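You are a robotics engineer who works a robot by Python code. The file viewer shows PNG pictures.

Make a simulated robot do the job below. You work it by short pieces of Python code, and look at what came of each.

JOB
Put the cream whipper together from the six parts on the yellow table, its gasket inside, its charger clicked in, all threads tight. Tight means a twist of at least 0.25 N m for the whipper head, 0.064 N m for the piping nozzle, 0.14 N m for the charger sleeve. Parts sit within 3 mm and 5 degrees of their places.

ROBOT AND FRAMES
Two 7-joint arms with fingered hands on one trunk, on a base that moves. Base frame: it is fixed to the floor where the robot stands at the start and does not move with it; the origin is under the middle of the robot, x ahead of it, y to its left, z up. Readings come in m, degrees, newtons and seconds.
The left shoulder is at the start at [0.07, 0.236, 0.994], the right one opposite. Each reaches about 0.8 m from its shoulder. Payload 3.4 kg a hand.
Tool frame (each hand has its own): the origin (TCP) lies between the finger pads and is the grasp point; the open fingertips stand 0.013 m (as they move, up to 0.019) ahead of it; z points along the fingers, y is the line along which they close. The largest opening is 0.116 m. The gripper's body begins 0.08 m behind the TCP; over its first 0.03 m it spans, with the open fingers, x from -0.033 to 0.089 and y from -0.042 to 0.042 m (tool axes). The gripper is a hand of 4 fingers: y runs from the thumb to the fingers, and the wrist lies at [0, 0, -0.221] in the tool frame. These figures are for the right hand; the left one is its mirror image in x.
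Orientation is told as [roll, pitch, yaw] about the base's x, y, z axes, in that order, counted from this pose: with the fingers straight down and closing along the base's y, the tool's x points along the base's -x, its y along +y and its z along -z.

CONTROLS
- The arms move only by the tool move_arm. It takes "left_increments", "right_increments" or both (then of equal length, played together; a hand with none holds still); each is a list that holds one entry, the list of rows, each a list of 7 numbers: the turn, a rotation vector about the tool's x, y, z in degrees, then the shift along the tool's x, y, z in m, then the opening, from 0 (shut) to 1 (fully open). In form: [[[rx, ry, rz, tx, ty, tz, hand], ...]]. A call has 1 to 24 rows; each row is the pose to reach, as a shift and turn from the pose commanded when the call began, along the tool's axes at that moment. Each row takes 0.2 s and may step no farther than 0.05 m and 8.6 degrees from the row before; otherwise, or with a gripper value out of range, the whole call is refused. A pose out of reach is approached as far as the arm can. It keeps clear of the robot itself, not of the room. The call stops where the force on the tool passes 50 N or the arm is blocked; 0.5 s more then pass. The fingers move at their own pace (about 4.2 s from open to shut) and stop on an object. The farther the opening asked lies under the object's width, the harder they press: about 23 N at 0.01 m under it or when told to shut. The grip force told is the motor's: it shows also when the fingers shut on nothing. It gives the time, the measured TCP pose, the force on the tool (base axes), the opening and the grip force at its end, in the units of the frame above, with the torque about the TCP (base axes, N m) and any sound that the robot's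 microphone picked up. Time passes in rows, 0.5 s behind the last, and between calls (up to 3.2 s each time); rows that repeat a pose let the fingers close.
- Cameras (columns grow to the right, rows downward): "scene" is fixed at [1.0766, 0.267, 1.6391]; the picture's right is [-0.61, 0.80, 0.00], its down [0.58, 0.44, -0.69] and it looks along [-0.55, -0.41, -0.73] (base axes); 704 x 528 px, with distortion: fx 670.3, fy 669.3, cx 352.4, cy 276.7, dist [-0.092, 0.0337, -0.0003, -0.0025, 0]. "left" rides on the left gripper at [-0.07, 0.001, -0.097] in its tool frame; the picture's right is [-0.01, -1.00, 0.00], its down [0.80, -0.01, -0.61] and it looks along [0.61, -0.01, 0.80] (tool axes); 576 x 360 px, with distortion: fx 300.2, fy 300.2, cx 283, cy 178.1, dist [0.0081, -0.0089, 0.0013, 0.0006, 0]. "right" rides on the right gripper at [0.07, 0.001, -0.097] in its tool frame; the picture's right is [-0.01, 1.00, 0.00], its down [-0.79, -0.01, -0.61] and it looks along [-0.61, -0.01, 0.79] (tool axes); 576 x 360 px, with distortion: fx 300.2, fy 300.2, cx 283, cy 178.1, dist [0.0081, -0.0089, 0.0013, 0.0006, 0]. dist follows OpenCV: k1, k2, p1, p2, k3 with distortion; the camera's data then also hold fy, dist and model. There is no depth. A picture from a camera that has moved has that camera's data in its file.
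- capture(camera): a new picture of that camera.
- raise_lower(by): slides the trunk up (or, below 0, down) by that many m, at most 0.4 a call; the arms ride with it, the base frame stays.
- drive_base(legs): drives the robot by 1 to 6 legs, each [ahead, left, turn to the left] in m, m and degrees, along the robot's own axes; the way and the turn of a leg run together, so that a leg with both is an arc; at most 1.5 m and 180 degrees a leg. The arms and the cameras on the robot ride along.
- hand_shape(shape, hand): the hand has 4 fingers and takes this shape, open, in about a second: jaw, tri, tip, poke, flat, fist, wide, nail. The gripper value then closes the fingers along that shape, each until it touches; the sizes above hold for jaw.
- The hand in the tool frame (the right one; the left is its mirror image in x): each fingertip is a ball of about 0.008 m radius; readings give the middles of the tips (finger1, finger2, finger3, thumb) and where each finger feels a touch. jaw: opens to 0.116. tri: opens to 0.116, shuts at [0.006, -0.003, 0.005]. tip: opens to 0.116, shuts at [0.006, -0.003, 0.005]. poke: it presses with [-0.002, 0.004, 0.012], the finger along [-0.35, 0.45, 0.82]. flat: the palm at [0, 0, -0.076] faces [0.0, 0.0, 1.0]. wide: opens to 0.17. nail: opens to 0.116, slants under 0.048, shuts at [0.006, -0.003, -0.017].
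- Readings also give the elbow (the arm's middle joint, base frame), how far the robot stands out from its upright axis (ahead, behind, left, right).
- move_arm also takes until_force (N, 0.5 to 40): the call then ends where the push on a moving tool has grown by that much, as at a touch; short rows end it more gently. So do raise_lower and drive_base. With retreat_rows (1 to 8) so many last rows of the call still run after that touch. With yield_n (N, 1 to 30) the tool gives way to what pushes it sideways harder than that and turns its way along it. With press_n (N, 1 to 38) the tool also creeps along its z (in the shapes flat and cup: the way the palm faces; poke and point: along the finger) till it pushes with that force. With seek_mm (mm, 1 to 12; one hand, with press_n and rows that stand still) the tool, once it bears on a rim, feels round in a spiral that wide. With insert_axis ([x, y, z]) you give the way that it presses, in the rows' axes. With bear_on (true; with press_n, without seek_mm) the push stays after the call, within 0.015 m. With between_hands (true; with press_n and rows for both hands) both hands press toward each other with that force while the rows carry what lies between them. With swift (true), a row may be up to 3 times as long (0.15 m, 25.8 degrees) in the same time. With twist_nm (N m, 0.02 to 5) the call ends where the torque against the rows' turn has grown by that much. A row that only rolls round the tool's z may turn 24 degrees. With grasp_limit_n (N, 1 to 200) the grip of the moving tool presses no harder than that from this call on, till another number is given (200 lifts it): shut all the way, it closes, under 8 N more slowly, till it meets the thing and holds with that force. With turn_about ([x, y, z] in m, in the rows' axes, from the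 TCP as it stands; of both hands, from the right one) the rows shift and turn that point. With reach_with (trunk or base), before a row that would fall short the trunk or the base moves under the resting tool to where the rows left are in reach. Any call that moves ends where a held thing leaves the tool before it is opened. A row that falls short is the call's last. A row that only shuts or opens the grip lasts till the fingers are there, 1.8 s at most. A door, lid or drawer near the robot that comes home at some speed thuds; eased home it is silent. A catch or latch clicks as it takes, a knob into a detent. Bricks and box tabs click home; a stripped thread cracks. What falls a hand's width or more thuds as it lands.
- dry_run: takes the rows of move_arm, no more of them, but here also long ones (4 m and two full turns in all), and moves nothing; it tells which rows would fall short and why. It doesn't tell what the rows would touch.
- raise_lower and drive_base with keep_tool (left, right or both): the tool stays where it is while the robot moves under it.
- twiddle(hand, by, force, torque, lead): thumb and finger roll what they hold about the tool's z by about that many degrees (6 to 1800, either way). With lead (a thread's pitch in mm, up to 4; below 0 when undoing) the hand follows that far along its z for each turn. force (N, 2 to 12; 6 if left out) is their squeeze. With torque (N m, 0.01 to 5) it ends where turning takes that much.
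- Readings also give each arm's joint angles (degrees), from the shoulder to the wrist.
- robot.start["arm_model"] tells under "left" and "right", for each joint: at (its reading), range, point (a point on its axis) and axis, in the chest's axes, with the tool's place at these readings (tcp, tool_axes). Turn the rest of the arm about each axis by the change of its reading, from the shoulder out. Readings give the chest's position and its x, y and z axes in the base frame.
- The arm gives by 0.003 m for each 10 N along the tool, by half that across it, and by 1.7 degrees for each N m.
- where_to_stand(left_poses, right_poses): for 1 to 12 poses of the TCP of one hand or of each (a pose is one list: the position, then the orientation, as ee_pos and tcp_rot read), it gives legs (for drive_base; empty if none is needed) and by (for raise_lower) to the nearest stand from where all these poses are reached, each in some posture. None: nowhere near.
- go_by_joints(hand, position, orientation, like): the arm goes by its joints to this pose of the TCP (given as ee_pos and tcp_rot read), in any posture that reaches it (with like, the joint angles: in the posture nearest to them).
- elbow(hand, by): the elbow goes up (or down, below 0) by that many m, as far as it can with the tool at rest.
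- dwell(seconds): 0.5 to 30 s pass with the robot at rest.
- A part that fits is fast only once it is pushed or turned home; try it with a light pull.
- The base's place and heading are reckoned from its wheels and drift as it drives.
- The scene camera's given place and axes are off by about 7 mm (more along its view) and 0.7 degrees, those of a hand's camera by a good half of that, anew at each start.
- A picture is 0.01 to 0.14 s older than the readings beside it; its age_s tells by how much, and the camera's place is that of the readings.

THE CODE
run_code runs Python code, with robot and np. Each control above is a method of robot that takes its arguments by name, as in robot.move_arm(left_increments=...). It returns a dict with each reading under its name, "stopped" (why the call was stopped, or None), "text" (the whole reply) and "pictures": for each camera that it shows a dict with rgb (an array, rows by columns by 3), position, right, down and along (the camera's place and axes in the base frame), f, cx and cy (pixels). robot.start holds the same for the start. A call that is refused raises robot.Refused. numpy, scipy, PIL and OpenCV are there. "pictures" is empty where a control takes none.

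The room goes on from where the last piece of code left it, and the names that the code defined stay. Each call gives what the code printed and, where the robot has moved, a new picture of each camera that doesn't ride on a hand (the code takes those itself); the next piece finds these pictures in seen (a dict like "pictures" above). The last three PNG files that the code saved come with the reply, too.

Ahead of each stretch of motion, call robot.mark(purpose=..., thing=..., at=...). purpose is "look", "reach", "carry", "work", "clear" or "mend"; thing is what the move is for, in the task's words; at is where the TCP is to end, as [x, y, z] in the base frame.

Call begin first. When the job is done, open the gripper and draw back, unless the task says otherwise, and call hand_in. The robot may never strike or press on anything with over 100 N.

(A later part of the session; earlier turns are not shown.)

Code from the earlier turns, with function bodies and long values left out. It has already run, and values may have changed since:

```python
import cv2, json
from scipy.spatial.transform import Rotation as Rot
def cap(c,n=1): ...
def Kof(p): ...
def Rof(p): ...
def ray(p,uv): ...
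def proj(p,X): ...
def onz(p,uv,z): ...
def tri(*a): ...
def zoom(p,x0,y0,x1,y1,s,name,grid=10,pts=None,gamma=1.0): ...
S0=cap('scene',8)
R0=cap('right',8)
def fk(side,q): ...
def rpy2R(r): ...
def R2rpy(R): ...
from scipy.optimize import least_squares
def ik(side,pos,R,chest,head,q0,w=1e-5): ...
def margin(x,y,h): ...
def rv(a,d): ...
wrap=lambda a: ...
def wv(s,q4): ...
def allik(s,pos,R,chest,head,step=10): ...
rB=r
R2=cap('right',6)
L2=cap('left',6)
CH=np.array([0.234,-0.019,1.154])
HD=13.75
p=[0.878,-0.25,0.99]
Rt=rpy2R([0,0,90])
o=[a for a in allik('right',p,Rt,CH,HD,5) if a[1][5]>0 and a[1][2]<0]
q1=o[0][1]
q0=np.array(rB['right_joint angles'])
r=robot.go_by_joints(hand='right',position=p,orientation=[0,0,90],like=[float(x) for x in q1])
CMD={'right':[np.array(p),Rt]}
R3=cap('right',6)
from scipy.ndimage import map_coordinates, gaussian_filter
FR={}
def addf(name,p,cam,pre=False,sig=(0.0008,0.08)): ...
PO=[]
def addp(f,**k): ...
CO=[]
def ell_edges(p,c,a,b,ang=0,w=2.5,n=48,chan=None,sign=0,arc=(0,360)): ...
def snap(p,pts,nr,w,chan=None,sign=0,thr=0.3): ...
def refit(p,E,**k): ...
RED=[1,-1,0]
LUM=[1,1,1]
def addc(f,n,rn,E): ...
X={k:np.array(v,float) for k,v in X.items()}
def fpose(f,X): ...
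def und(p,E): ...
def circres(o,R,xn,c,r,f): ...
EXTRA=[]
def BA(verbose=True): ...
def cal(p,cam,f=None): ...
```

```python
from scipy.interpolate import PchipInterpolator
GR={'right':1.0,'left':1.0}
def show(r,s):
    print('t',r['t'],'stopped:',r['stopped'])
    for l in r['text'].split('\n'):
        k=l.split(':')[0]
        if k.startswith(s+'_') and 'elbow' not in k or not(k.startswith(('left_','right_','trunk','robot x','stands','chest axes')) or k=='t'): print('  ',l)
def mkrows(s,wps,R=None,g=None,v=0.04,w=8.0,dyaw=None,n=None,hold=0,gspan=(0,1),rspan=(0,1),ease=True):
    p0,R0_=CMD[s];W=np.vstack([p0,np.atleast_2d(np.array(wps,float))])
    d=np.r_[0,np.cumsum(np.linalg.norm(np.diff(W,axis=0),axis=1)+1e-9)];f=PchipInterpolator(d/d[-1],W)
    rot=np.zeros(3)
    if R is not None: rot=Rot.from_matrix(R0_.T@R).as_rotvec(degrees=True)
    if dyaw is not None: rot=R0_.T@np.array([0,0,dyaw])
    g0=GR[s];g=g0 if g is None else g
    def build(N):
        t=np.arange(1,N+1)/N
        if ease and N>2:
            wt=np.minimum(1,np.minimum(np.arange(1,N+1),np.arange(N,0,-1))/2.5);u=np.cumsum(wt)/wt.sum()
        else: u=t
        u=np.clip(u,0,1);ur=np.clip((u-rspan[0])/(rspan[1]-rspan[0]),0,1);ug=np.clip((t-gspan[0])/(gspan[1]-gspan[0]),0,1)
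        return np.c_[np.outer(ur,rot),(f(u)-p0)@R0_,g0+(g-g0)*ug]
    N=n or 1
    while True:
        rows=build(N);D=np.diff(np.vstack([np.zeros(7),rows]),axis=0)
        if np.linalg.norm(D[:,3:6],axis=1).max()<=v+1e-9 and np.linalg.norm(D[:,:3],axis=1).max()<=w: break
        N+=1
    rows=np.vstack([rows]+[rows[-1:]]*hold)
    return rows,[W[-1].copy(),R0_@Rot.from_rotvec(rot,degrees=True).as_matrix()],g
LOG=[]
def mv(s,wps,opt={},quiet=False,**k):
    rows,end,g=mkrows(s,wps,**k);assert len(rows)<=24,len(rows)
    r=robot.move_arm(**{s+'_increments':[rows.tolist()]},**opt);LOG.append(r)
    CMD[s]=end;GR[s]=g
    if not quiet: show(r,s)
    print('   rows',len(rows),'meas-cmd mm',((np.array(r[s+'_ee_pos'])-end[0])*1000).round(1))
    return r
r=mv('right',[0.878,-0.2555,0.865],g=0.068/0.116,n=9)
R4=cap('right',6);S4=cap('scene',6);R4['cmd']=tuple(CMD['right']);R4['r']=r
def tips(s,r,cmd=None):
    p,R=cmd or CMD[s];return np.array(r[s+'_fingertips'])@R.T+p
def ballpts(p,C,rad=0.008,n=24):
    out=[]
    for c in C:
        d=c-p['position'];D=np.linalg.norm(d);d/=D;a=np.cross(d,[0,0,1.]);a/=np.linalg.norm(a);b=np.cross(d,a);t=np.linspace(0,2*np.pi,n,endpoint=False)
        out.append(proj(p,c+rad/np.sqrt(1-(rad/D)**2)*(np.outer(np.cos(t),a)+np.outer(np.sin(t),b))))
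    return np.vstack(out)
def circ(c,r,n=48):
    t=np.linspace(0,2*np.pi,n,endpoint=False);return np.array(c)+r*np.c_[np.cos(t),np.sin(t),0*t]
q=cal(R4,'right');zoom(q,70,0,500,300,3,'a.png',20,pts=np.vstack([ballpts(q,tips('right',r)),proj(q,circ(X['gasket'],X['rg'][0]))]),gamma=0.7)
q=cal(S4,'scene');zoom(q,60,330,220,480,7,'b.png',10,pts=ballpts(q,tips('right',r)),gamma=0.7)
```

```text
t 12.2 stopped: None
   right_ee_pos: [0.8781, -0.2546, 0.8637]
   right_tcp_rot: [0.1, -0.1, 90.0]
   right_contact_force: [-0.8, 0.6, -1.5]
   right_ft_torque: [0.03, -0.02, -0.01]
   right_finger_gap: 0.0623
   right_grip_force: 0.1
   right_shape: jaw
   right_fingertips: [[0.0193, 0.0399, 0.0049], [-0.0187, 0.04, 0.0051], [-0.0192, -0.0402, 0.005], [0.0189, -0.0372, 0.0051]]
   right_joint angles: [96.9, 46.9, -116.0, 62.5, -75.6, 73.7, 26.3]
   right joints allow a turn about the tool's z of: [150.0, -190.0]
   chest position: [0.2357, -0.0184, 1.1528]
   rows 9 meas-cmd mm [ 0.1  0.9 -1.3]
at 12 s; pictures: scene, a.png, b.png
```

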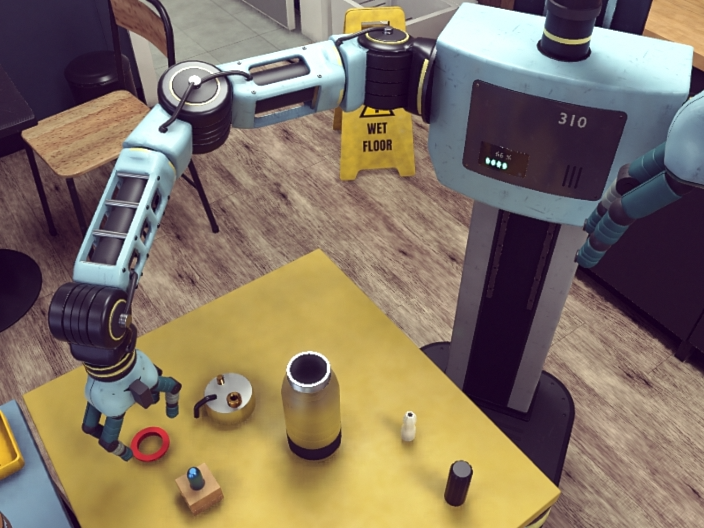

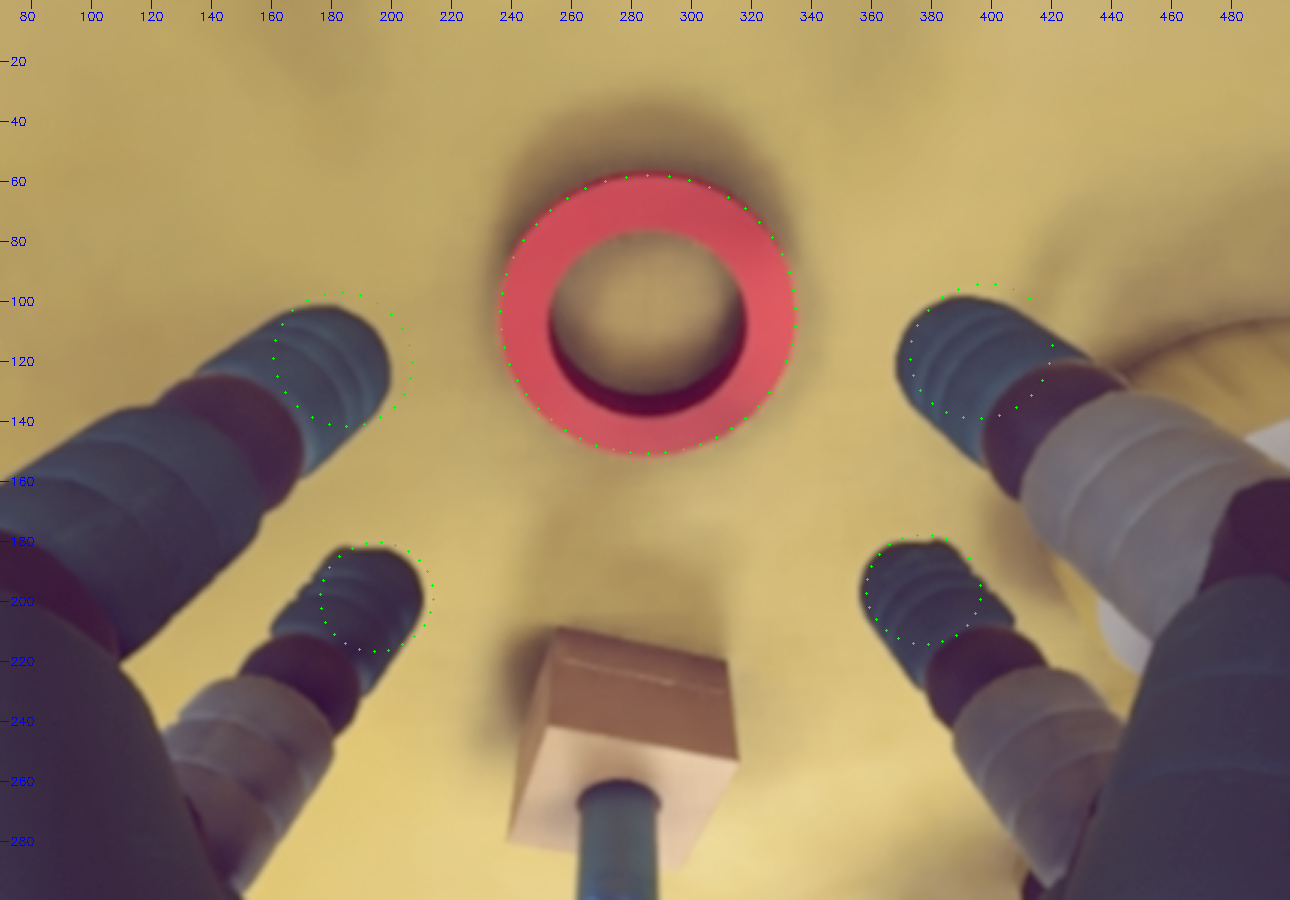

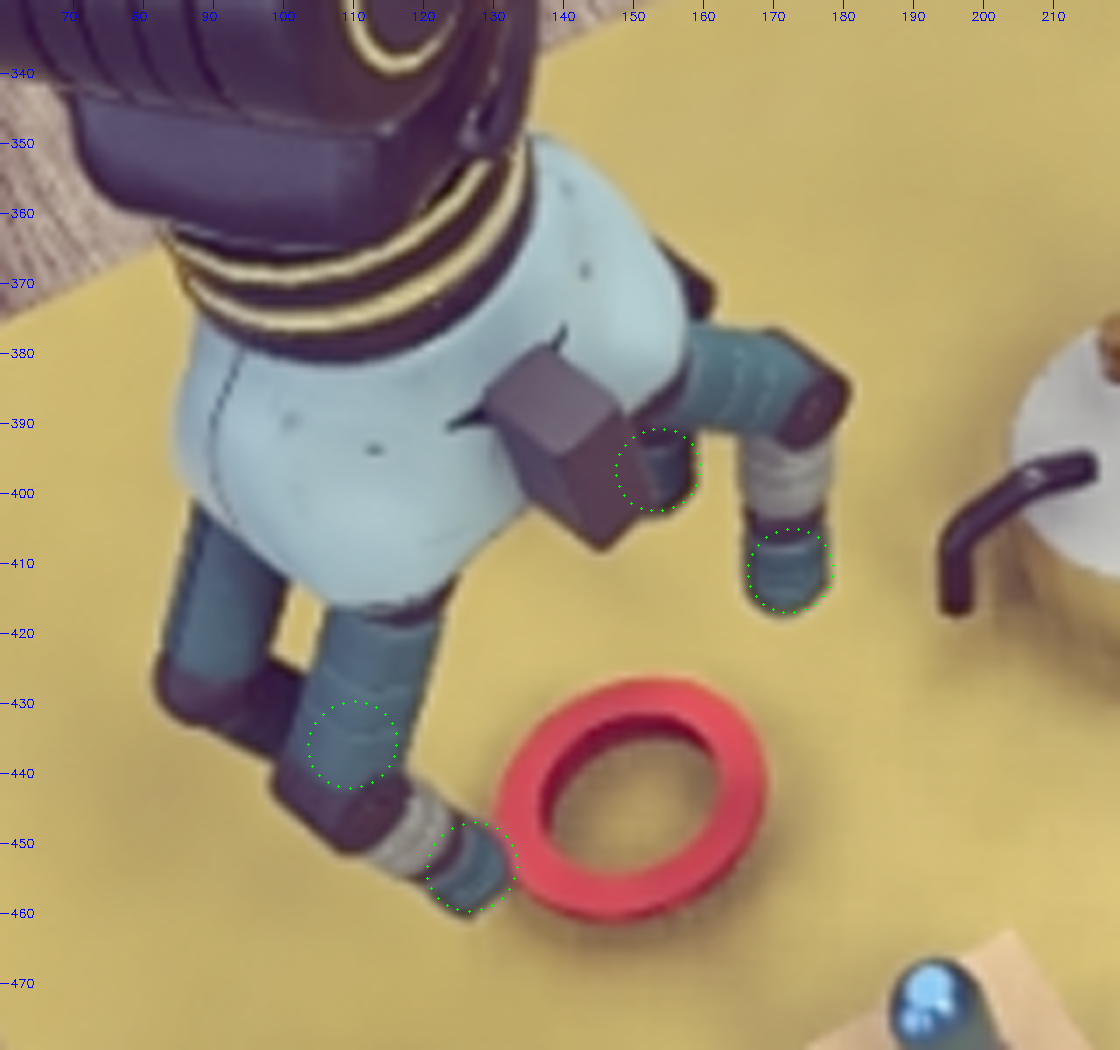

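```python
addf('R4',R4,'right');addp('R4',b3=(251.8,241.5),b1=(315.6,253))
def autoc(f,n,rn,chan=None,sign=0,w=2.5,arc=(0,360),N=48,add=True,c=None,r=None):
    F=FR[f];q=cal(F['p'],F['cam'],f if ('f_'+f in X or F['cam']=='scene') else None);c=X[n] if c is None else c;r=X[rn][0] if r is None else r
    t=np.radians(np.linspace(*arc,N,endpoint=False));u=np.c_[np.cos(t),np.sin(t),0*t]
    a=proj(q,c+r*u);tn=proj(q,c+r*(u+0.01*np.c_[-np.sin(t),np.cos(t),0*t]))-a;nr=np.c_[tn[:,1],-tn[:,0]];nr*=np.sign((nr*(a-a.mean(0)*0-proj(q,c))).sum(1))[:,None]
    E=snap(F['p'],a,nr,w,chan,sign)
    if add: addc(f,n,rn,E)
    return E
autoc('R4','gasket','rg',RED,-1);BA(False);print(X['gasket'],X['tc'])
def down(s,zs,xy=None,g=None,opt={}):
    p0,R0_=CMD[s];xy=p0[:2] if xy is None else np.array(xy);g=GR[s] if g is None else g
    rows=[np.r_[0,0,0,(np.r_[p0[:2]+(xy-p0[:2])*min(1,(i+1)/3,),z]-p0)@R0_,g].tolist() for i,z in enumerate(zs)]
    r=robot.move_arm(**{s+'_increments':[rows]},**opt);LOG.append(r);GR[s]=g;show(r,s)
    CMD[s]=[np.r_[xy,r[s+'_ee_pos'][2] if (r['stopped'] or 'press_n' in opt) else zs[-1]],R0_];return r
robot.mark(purpose="reach",thing="gasket",at=[*X['gasket'][:2],0.814])
r=down('right',list(np.linspace(0.860,0.822,9))+list(np.arange(0.8195,0.8085,-0.001)),xy=X['gasket'][:2],opt=dict(until_force=2.5))
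R5=cap('right',4);zoom(R5,130,60,440,280,4,'a.png',20,gamma=0.7)
```

```text
[ 0.8777 -0.2548  0.8102] [ 0.4273 -0.3211  0.7979]
t 16.4 stopped: stopped in row 18 (right hand): the force on the tool changed by as much as was asked; the commanded pose now lies on the row's line, as far along as the tool got
   right_ee_pos: [0.8782, -0.2539, 0.8131]
   right_tcp_rot: [0.0, -0.2, 90.0]
   right_contact_force: [-0.7, -0.6, 0.7]
   right_ft_torque: [-0.02, 0.02, 0.01]
   right_finger_gap: 0.0675
   right_grip_force: 0.1
   right_shape: jaw
   right_fingertips: [[0.0179, 0.0418, 0.0046], [-0.0194, 0.0428, 0.0051], [-0.019, -0.042, 0.0053], [0.019, -0.0421, 0.0052]]
   right_joint angles: [90.2, 44.4, -115.8, 58.4, -75.7, 68.2, 25.0]
   right joints allow a turn about the tool's z of: [150.0, -190.0]
   chest position: [0.2357, -0.0184, 1.1527]
   stopped in row 18 (right hand): the force on the tool changed by as much as was asked; the commanded pose now lies on the row's line, as far along as the tool got
at 16 s; pictures: scene, a.png
```

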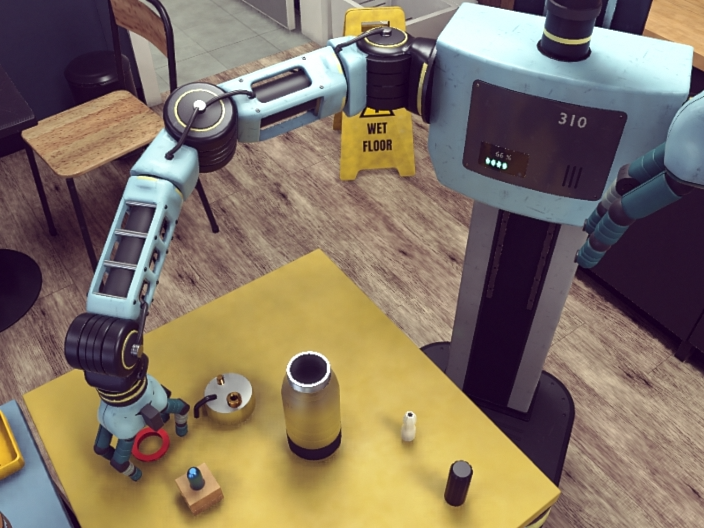

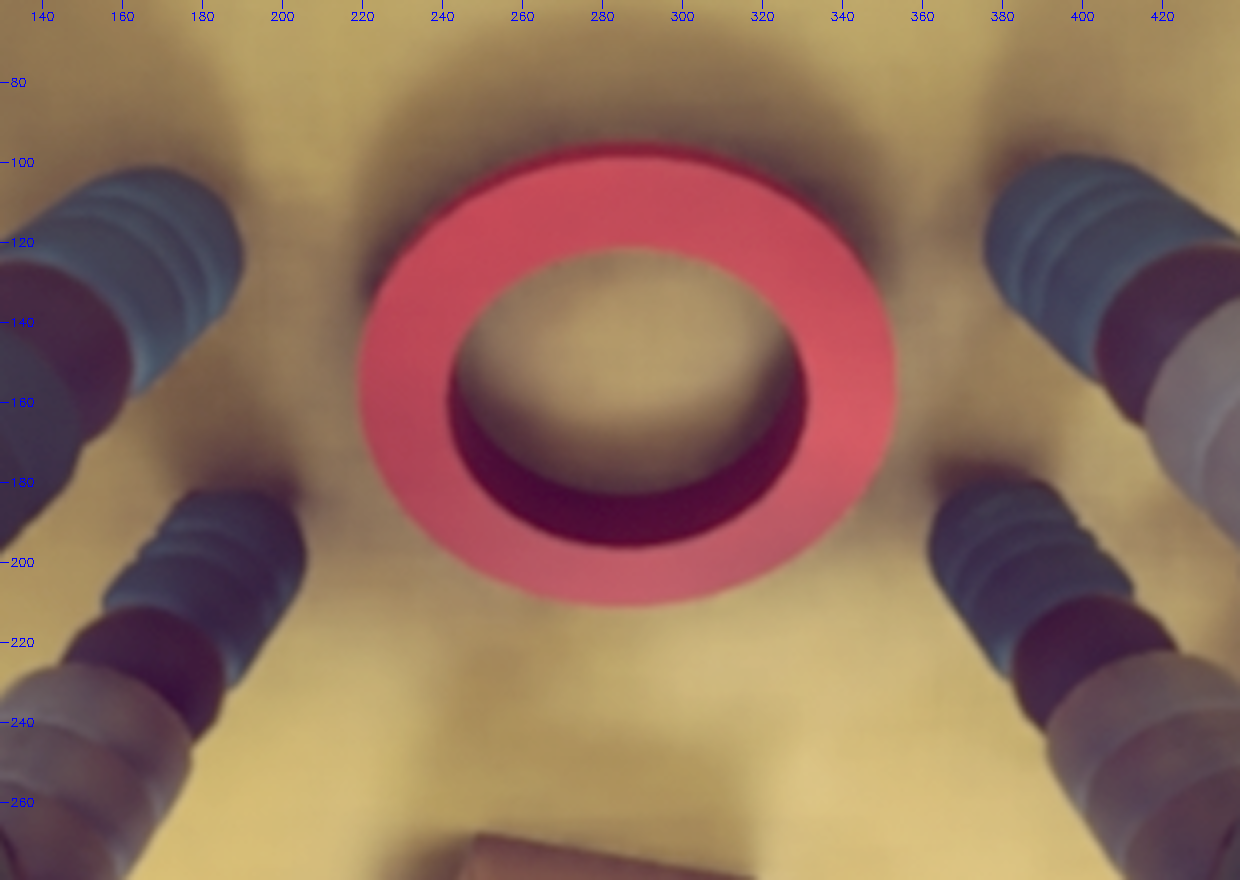

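```python
R5['cmd']=tuple(CMD['right']);R5['r']=r
def grip(s,gap,lim=None,n=2,dz=0,opt={}):
    g=gap/0.116;o=dict(opt)
    if lim: o['grasp_limit_n']=lim
    d=np.array([0,0,dz])@CMD[s][1]
    r=robot.move_arm(**{s+'_increments':[[[0,0,0,*d.tolist(),g]]*n]},**o);GR[s]=g;CMD[s][0]=CMD[s][0]+[0,0,dz];LOG.append(r);show(r,s);return r
r=grip('right',0.028,lim=9,n=6,dz=0.0004)
R6=cap('right',4);zoom(R6,130,60,440,280,4,'a.png',20,gamma=0.7)
```

```text
t 18.4 stopped: None
   right_ee_pos: [0.8782, -0.2542, 0.8135]
   right_tcp_rot: [0.1, -0.1, 90.0]
   right_contact_force: [0.0, -0.7, 0.4]
   right_mean force: [0.24, -0.15, 0.6]
   right_ft_torque: [-0.03, -0.03, 0.03]
   right_finger_gap: 0.0366
   right_grip_force: 7.4
   right_shape: jaw
   right_fingertips: [[0.0184, 0.0257, 0.0046], [-0.0194, 0.026, 0.0038], [-0.0186, -0.0259, 0.0039], [0.0187, -0.0253, 0.005]]
   right_touch: [[0.016, 0.0223, 0.0052], [-0.0157, 0.0215, 0.0039], [-0.0154, -0.0215, 0.0044], [0.0146, -0.0202, 0.0043]]
   right_joint angles: [90.2, 44.4, -115.8, 58.3, -75.7, 68.3, 25.0]
   right joints allow a turn about the tool's z of: [150.0, -190.0]
   chest position: [0.2357, -0.0183, 1.1528]
at 18 s; pictures: scene, a.png
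```

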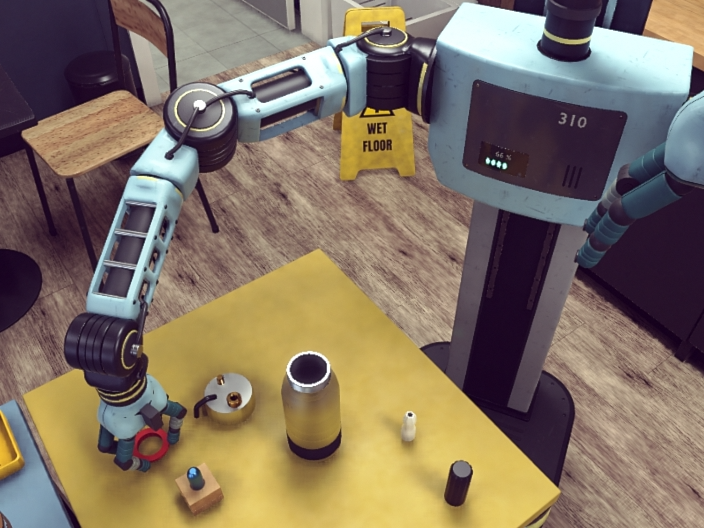

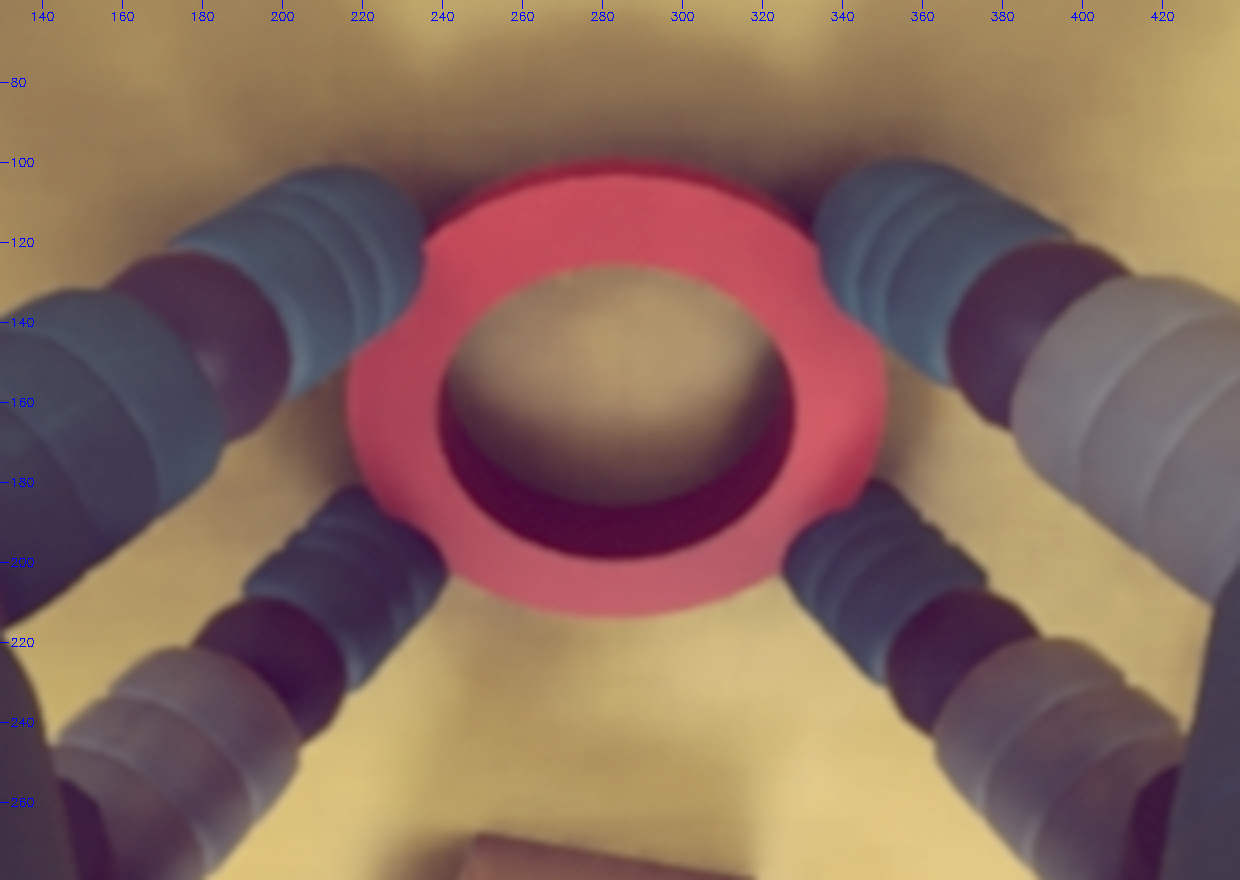

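```python
R6['cmd']=tuple(CMD['right']);R6['r']=r
robot.mark(purpose="carry",thing="gasket",at=[0.7305,-0.080,0.978])
x,y,z=CMD['right'][0]
r=mv('right',[[x,y,z+0.04],[x-0.03,y+0.035,0.96],[0.775,-0.133,1.018],[0.7305,-0.080,1.012]],v=0.025)
def shot(name,n=5,s='right'):
    p=cap(s,n);p['cmd']=(CMD[s][0].copy(),CMD[s][1].copy());p['r']=LOG[-1];addf(name,p,s);return p
R7=shot('R7');S7=cap('scene',5);zoom(R7,100,20,470,280,4,'a.png',20,gamma=0.7)
```

```text
t 22.6 stopped: None
   right_ee_pos: [0.7301, -0.0792, 1.0124]
   right_tcp_rot: [0.0, -0.1, 90.0]
   right_contact_force: [0.1, -0.1, -0.9]
   right_ft_torque: [0.0, -0.01, -0.02]
   right_finger_gap: 0.0365
   right_grip_force: 5.6
   right_shape: jaw
   right_fingertips: [[0.0184, 0.0257, 0.0046], [-0.0194, 0.026, 0.0038], [-0.0186, -0.0259, 0.0039], [0.0187, -0.0253, 0.005]]
   right_touch: [[0.0156, 0.0213, 0.0041], [-0.0151, 0.0204, 0.0039], [-0.0164, -0.0205, 0.0039], [0.0145, -0.02, 0.004]]
   right_joint angles: [117.4, 43.9, -109.3, 101.8, -71.0, 86.4, 67.9]
   right joints allow a turn about the tool's z of: [120.0, -240.0]
   chest position: [0.2365, -0.019, 1.1531]
   rows 18 meas-cmd mm [-0.4  0.8  0.4]
at 23 s; pictures: scene, a.png
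```

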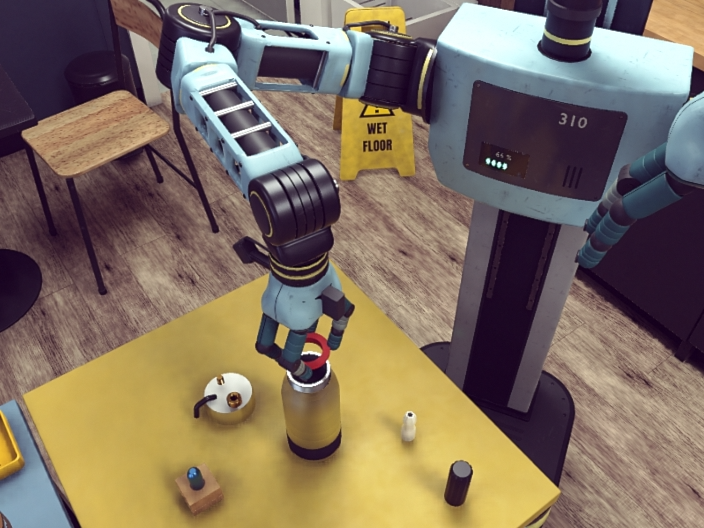

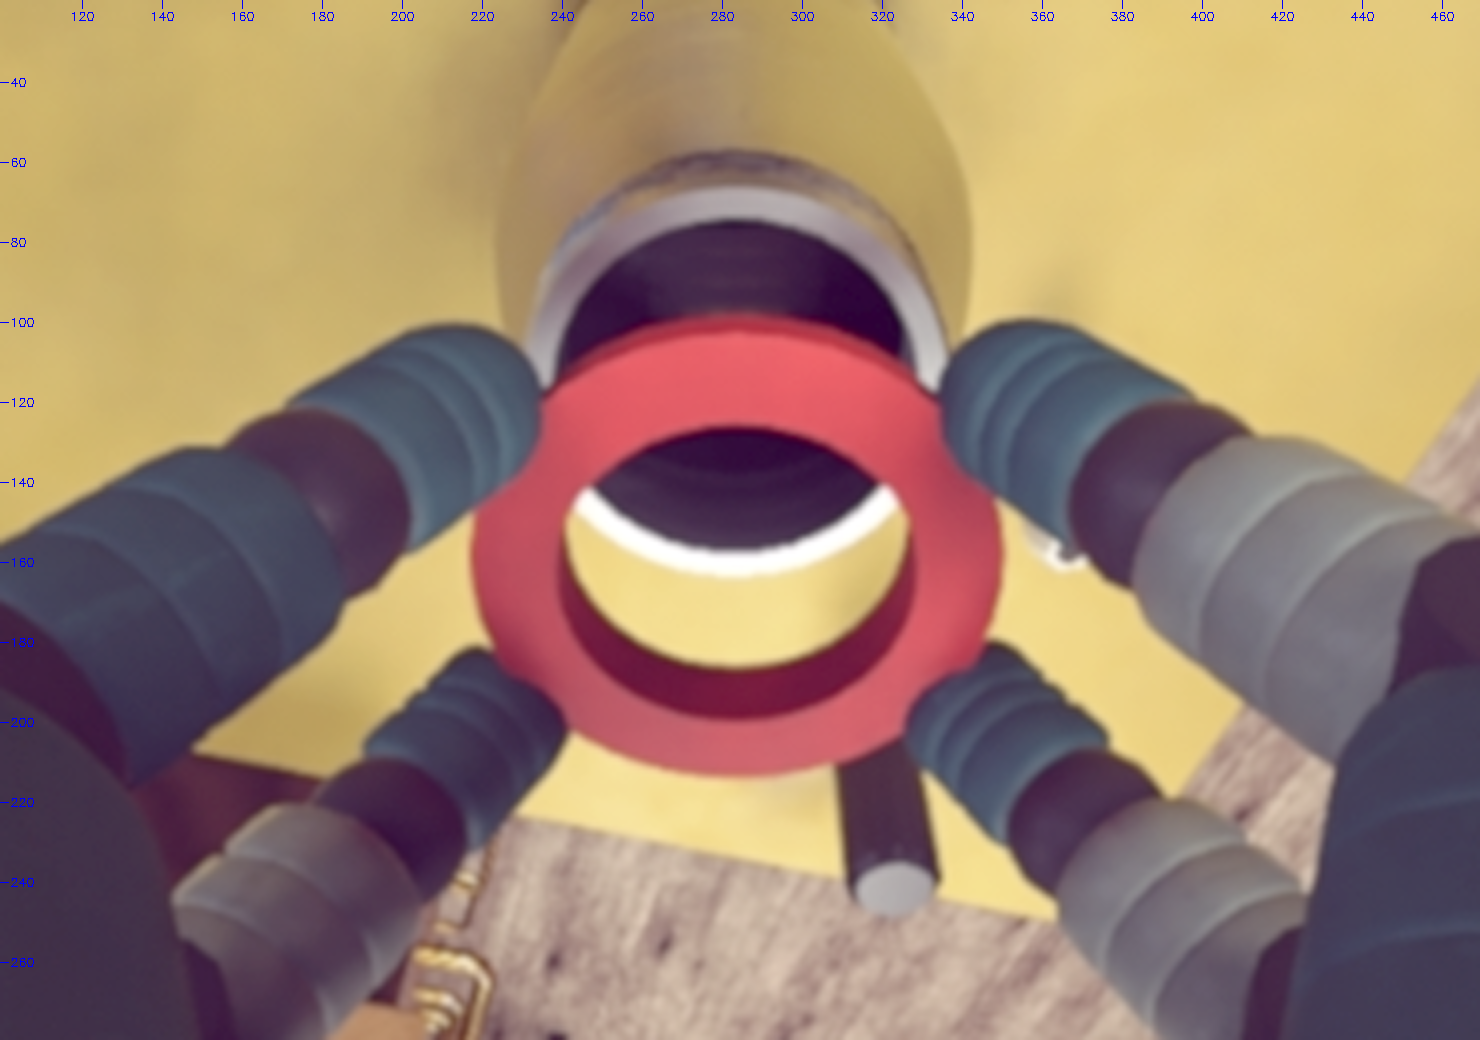

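```python
addf('R5',R5,'right');autoc('R5','gasket','rg',RED,-1,w=4,arc=(-20,200))
X['rgi']=np.array([0.0175]);autoc('R5','gasket','rgi',RED,1,w=4,arc=(200,340));autoc('R5','gasket','rgi',[1,0,0],1,w=4,arc=(0,180))
X['gh']=np.array([0.7301,-0.0792,1.009])
autoc('R7','gh','rgi',RED,1,w=5,arc=(200,340));autoc('R7','gh','rgi',[1,0,0],1,w=5,arc=(10,170));autoc('R7','gh','rg',RED,-1,w=5,arc=(55,125),N=16)
autoc('R7','mouth','rm',LUM,1,w=4,arc=(200,340),N=30);autoc('R7','mouth','rm',LUM,1,w=4,arc=(45,135),N=20)
addp('R7',slv=(323,241.5))
def toolp(f,Y): return np.array(FR[f]['p']['r'][FR[f]['cam']+'_ee_pos'])+Y['f_'+f][:3]
EXTRA.append(lambda Y,ps:(Y['gh']-toolp('R7',Y))[:2]/0.0004)
EXTRA.append(lambda Y,ps:(Y['tc'][2]-0.8003)/0.001)
BA();print(X['gh']-X['mouth'], X['gh']-toolp('R7',X))
```

```text
circ R0 mouth 48 -0.54 0.06
inlet [ 764.5 -196.6  844.9] +- [0.7 0.9 1.5]
spig [ 752.3 -235.6  844.5] +- [0.7 0.9 1.5]
noz [646.5  18.7 856.1] +- [0.9 1.  1.5]
b1 [ 857.9 -162.6  833.8] +- [0.6 0.8 1.5]
b2 [ 870.  -121.1  833.7] +- [0.8 0.9 1.5]
b3 [ 899.2 -175.   834. ] +- [0.6 0.9 1.5]
tc [ 427.5 -321.1  800.1] +- [1.4 1.7 1. ]
tcl [595.4 230.9 800.2] +- [1.3 1.4 1.1]
slv [685.7 120.  876.9] +- [1.  1.  1.5]
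gasket [ 877.5 -254.6  812.2] +- [0.6 0.8 1.5]
mouth [730.7 -80.7 972.3] +- [0.6 0.7 1.4]
head [ 759.  -215.8  832.9] +- [0.6 0.8 1.4]
rg [26.4] +- [0.2]
rm [22.4] +- [0.3]
rh [34.] +- [0.4]
m_scene [-11.9  -2.8  10.5   5.3  -1.6   5.6] +- [2.4 2.9 2.3 2.8 3.  2.3]
m_left [ 0.5  1.4 -1.5 -4.9  3.6  1.7] +- [1.9 2.  2.2 3.4 3.3 3.1]
m_right [-0.3  1.7  1.6  1.9  5.1 -0.4] +- [0.5 1.  1.4 1.7 2.1 2.7]
drift [ 2.7 -2.8 -4.2] +- [1.8 2.4 2.9]
f_R0 [ 0.1 -0.1 -0.2 -0.1 -0.5 -0.1] +- [0.8 0.8 0.7 1.3 1.2 1.4]
f_R2 [-0.4 -0.2  0.1 -0.5  0.6  0. ] +- [0.7 0.7 0.7 1.2 1.2 1.2]
f_R3 [-0.1  0.1  0.3 -0.1  0.2 -0.4] +- [0.5 0.6 0.6 1.3 1.3 1.2]
f_L2 [-0.  -0.   0.1 -0.3  0.2  0. ] +- [0.8 0.8 0.8 1.4 1.4 1.4]
f_R4 [-0.4  0.4 -0.1 -0.   0.2  0.1] +- [0.5 0.5 0.6 1.3 1.4 1.3]
rgi [17.8] +- [0.2]
gh [ 730.7  -78.9 1009.8] +- [0.6 0.7 1.7]
f_R7 [0.5 0.3 0.2 0.3 0.1 0.5] +- [0.5 0.6 0.7 1.3 1.3 1.3]
f_R5 [ 0.3 -0.3 -0.2 -0.2  0.  -0.1] +- [0.5 0.6 0.7 1.4 1.3 1.4]
[0.0001 0.0018 0.0376] [ 0.0001  0.     -0.0028]
at 23 s; pictures: none, as the robot has not moved
```

```python
r=mv('right',[0.7305,-0.0816,0.987],v=0.008)
R8=shot('R8');S8=cap('scene',5);zoom(R8,180,50,390,230,6,'a.png',20,gamma=0.7)
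autoc('R8','mouth','rm',LUM,1,w=3,arc=(60,120),N=20,add=False)
q=cal(R8,'right');zoom(q,180,50,390,230,6,'b.png',20,gamma=0.7,pts=proj(q,np.vstack([circ(X['mouth'],X['rm'][0]),circ(X['mouth'],0.0264)])))
zoom(S8,260,310,360,410,10,'c.png')
```

```text
t 24.2 stopped: None
   right_ee_pos: [0.7298, -0.082, 0.9878]
   right_tcp_rot: [0.1, -0.1, 90.0]
   right_contact_force: [-0.2, 0.0, 0.8]
   right_ft_torque: [-0.01, 0.01, 0.02]
   right_finger_gap: 0.0365
   right_grip_force: 5.7
   right_shape: jaw
   right_fingertips: [[0.0184, 0.0257, 0.0046], [-0.0194, 0.026, 0.0038], [-0.0186, -0.0259, 0.0039], [0.0187, -0.0253, 0.005]]
   right_touch: [[0.0162, 0.0213, 0.0039], [-0.0151, 0.0207, 0.0042], [-0.0159, -0.0212, 0.0038], [0.0148, -0.0193, 0.0038]]
   right_joint angles: [115.2, 44.6, -110.5, 103.3, -73.4, 83.8, 68.4]
   right joints allow a turn about the tool's z of: [110.0, -240.0]
   chest position: [0.2365, -0.0189, 1.1531]
   rows 5 meas-cmd mm [-0.7 -0.4  0.8]
at 24 s; pictures: scene, a.png, b.png, c.png
```

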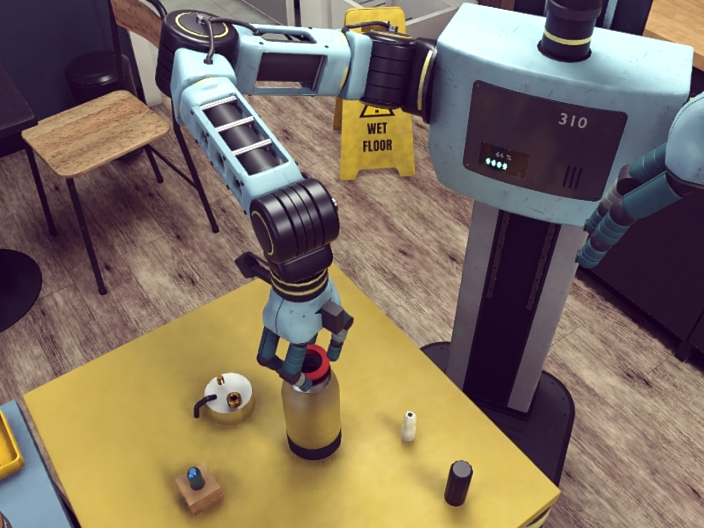

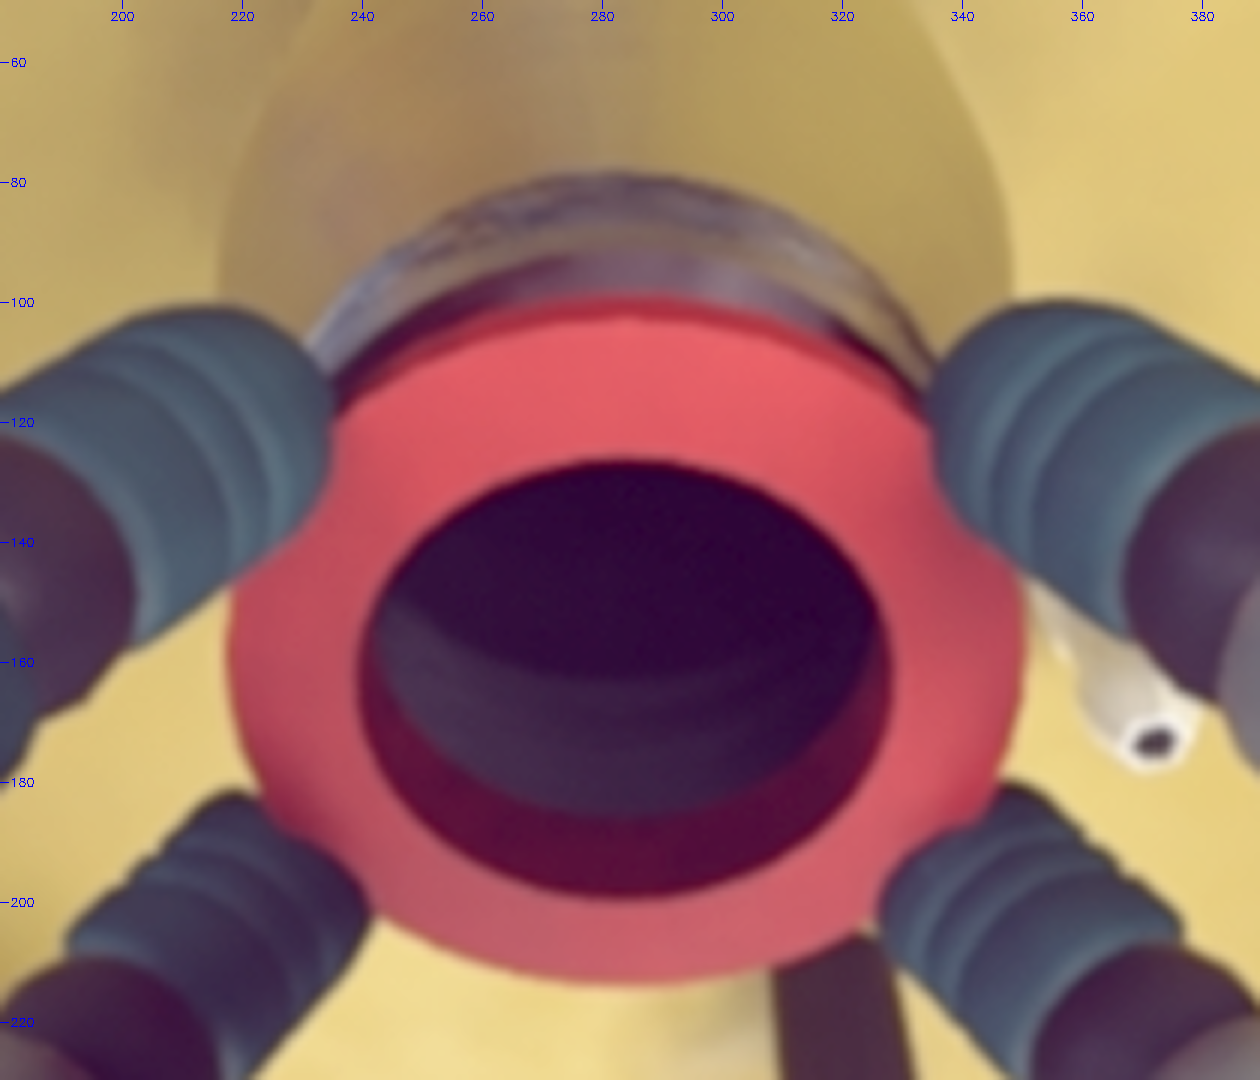

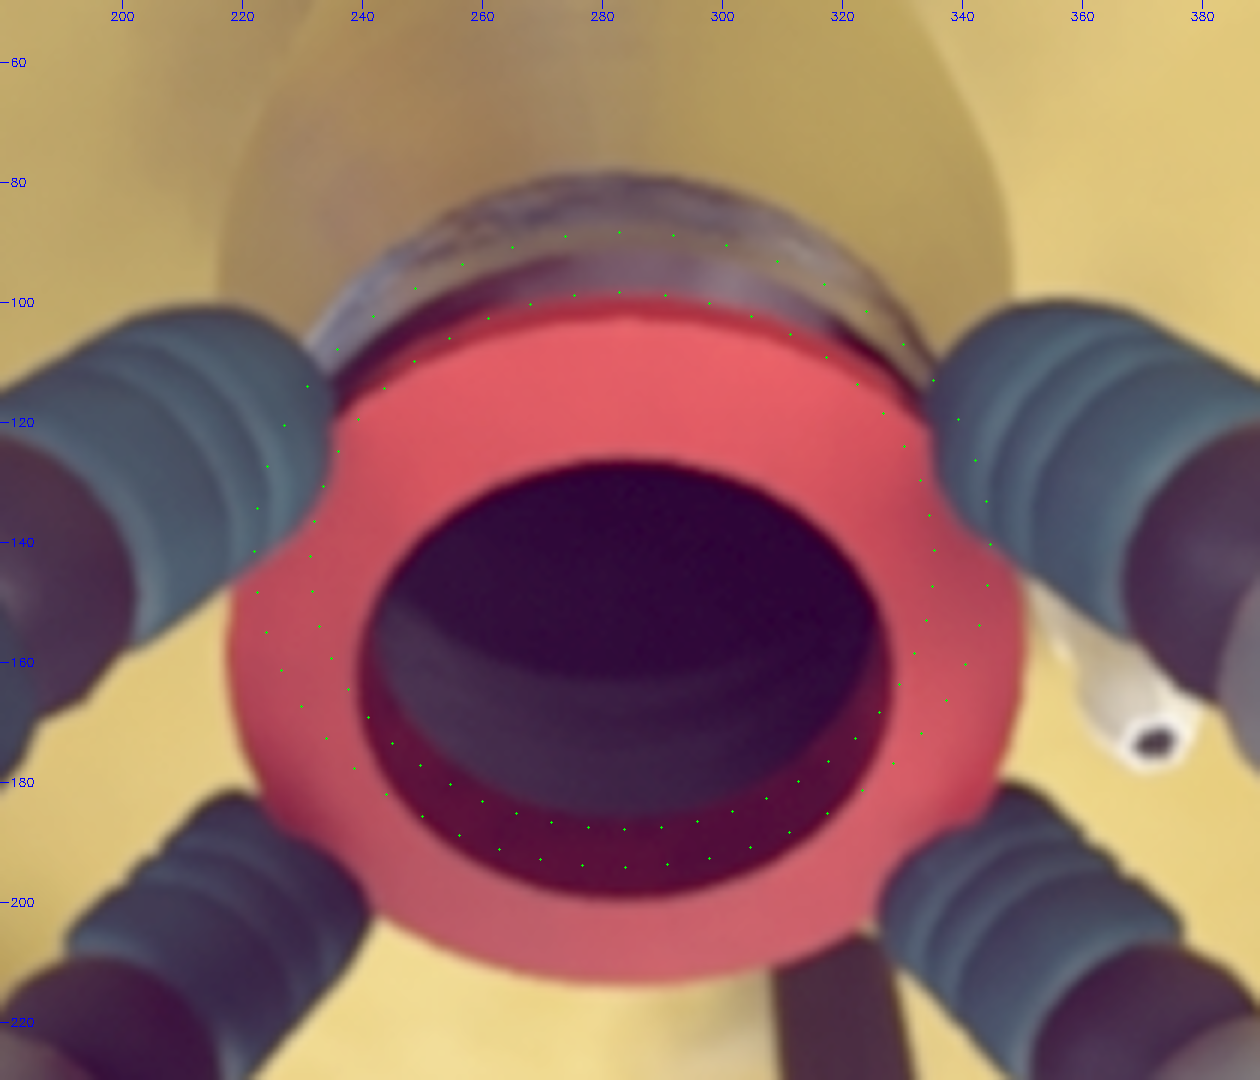

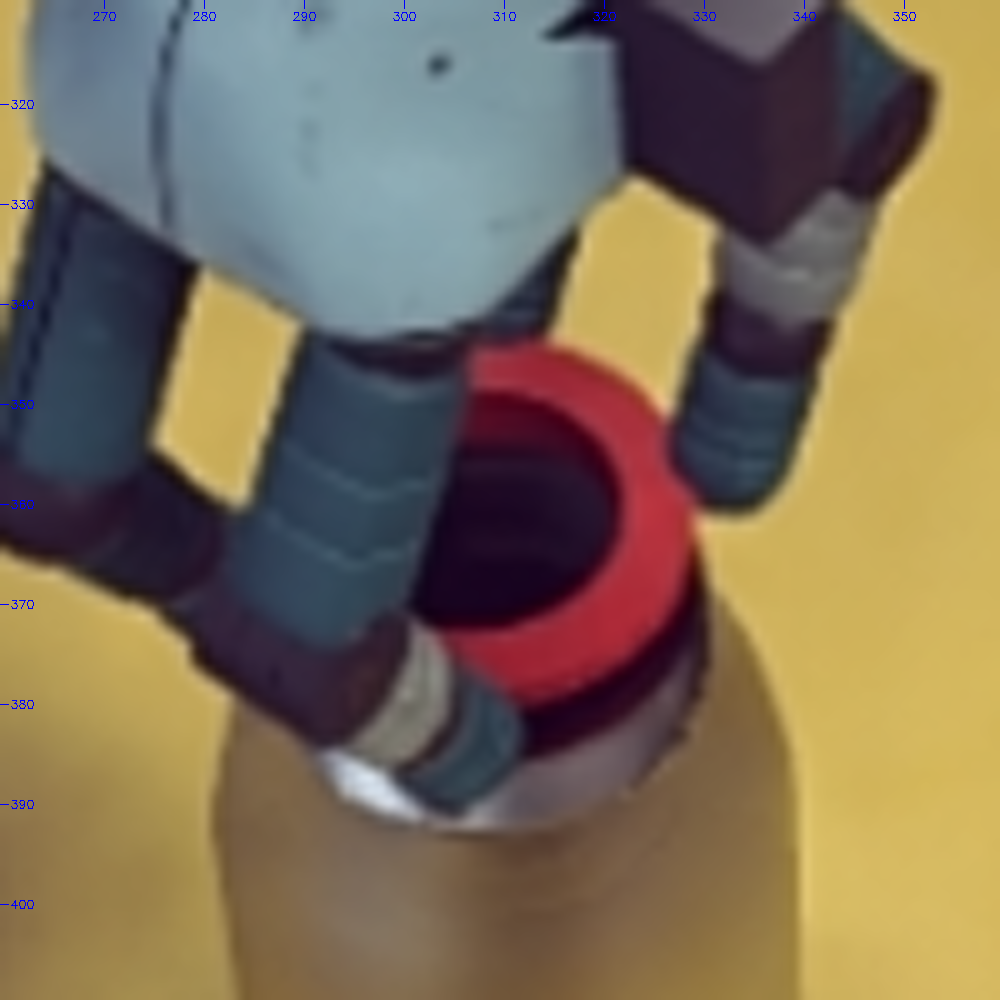

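```python
def edges(q,c,r,chan=None,sign=0,w=2.5,arc=(0,360),N=40):
    c=np.array(c,float);t=np.radians(np.linspace(*arc,N,endpoint=False));u=np.c_[np.cos(t),np.sin(t),0*t]
    a=proj(q,c+r*u);tn=proj(q,c+r*(u+0.01*np.c_[-np.sin(t),np.cos(t),0*t]))-a;nr=np.c_[tn[:,1],-tn[:,0]];nr*=np.sign((nr*(a-proj(q,c))).sum(1))[:,None]
    return snap(q,a,nr,w,chan,sign)
def fitc(obs,c0,fixz=False):
    # obs: (calibrated picture, edges, radius, dz)
    us=[und(q,E) for q,E,r,dz in obs]
    def f(v):
        c=np.r_[v[:2],c0[2] if fixz else v[2]]
        return np.concatenate([circres(q['position'],Rof(q),u,c+[0,0,dz],r,q['f']) for (q,E,r,dz),u in zip(obs,us)])
    s=least_squares(f,np.array(c0,float),x_scale=1e-3,loss='soft_l1',f_scale=0.3)
    return np.r_[s.x[:2],c0[2] if fixz else s.x[2]],np.median(abs(s.fun)).round(2)
for Sx,Rx,z in ((S7,R7,1.0098),(S8,R8,0.985)):
    qs=cal(Sx,'scene');c=[0.7305,-0.0805,z]
    o=[(qs,edges(qs,c,0.0264,RED,-1,arc=(60,130)),0.0264,0),(qs,edges(qs,c,0.0264,RED,-1,arc=(165,205)),0.0264,0),(qs,edges(qs,c,0.0178,[1,0,0],1,arc=(50,220)),0.0178,0)]
    print('scene',fitc(o,c,True),X['mouth'])
    q=cal(Rx,'right')
    g=fitc([(q,edges(q,c,0.0178,[1,0,0],1,w=5),0.0178,0)],c)
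    m=fitc([(q,edges(q,X['mouth']+[0,0.0005,0],0.0264,[0,-1,1],-1,w=4,arc=(235,305)),0.0264,0)],X['mouth'],True)
    print('hand',g,m,g[0]-m[0])
print(proj(cal(R8,'right'),X['noz']))
```

```text
scene (array([ 0.7303, -0.0795,  1.0098]), np.float64(0.23)) [ 0.7307 -0.0807  0.9723]
hand (array([ 0.7303, -0.0793,  1.0096]), np.float64(0.07)) (array([ 0.73  , -0.0805,  0.9723]), np.float64(0.16)) [0.0002 0.0012 0.0373]
scene (array([ 0.7296, -0.0818,  0.985 ]), np.float64(0.37)) [ 0.7307 -0.0807  0.9723]
hand (array([ 0.7306, -0.0804,  0.9858]), np.float64(0.06)) (array([ 0.7307, -0.0795,  0.9723]), np.float64(0.21)) [-0.0001 -0.001   0.0135]
[[373.0252 172.2588]]
at 24 s; pictures: none, as the robot has not moved
```

```python
r=down('right',list(np.arange(0.986,0.9725,-0.001)),xy=[0.7307,-0.0806],opt=dict(until_force=2.5))
R9=shot('R9');S9=cap('scene',5);zoom(R9,180,50,390,230,5,'a.png',20,gamma=0.7);zoom(S9,260,310,360,410,8,'c.png')
```

```text
t 27.3 stopped: stopped in row 13 (right hand): the force on the tool changed by as much as was asked; the commanded pose now lies on the row's line, as far along as the tool got
   right_ee_pos: [0.7297, -0.0804, 0.9774]
   right_tcp_rot: [0.0, -0.1, 90.0]
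   right_contact_force: [0.4, -0.2, 0.1]
   right_ft_torque: [-0.03, 0.01, 0.02]
   right_finger_gap: 0.0369
   right_grip_force: 7.5
   right_shape: jaw
   right_fingertips: [[0.0184, 0.0257, 0.0046], [-0.0194, 0.026, 0.0038], [-0.0186, -0.0259, 0.0039], [0.0182, -0.0249, 0.0046]]
   right_touch: [[0.016, 0.0211, 0.0041], [-0.0143, 0.0214, 0.0036], [-0.016, -0.0204, 0.0037], [0.0152, -0.0192, 0.004]]
   right_joint angles: [114.1, 44.4, -110.9, 103.5, -74.3, 82.6, 68.8]
   right joints allow a turn about the tool's z of: [110.0, -240.0]
   chest position: [0.2366, -0.0189, 1.1531]
   stopped in row 13 (right hand): the force on the tool changed by as much as was asked; the commanded pose now lies on the row's line, as far along as the tool got
at 27 s; pictures: scene, a.png, c.png
```

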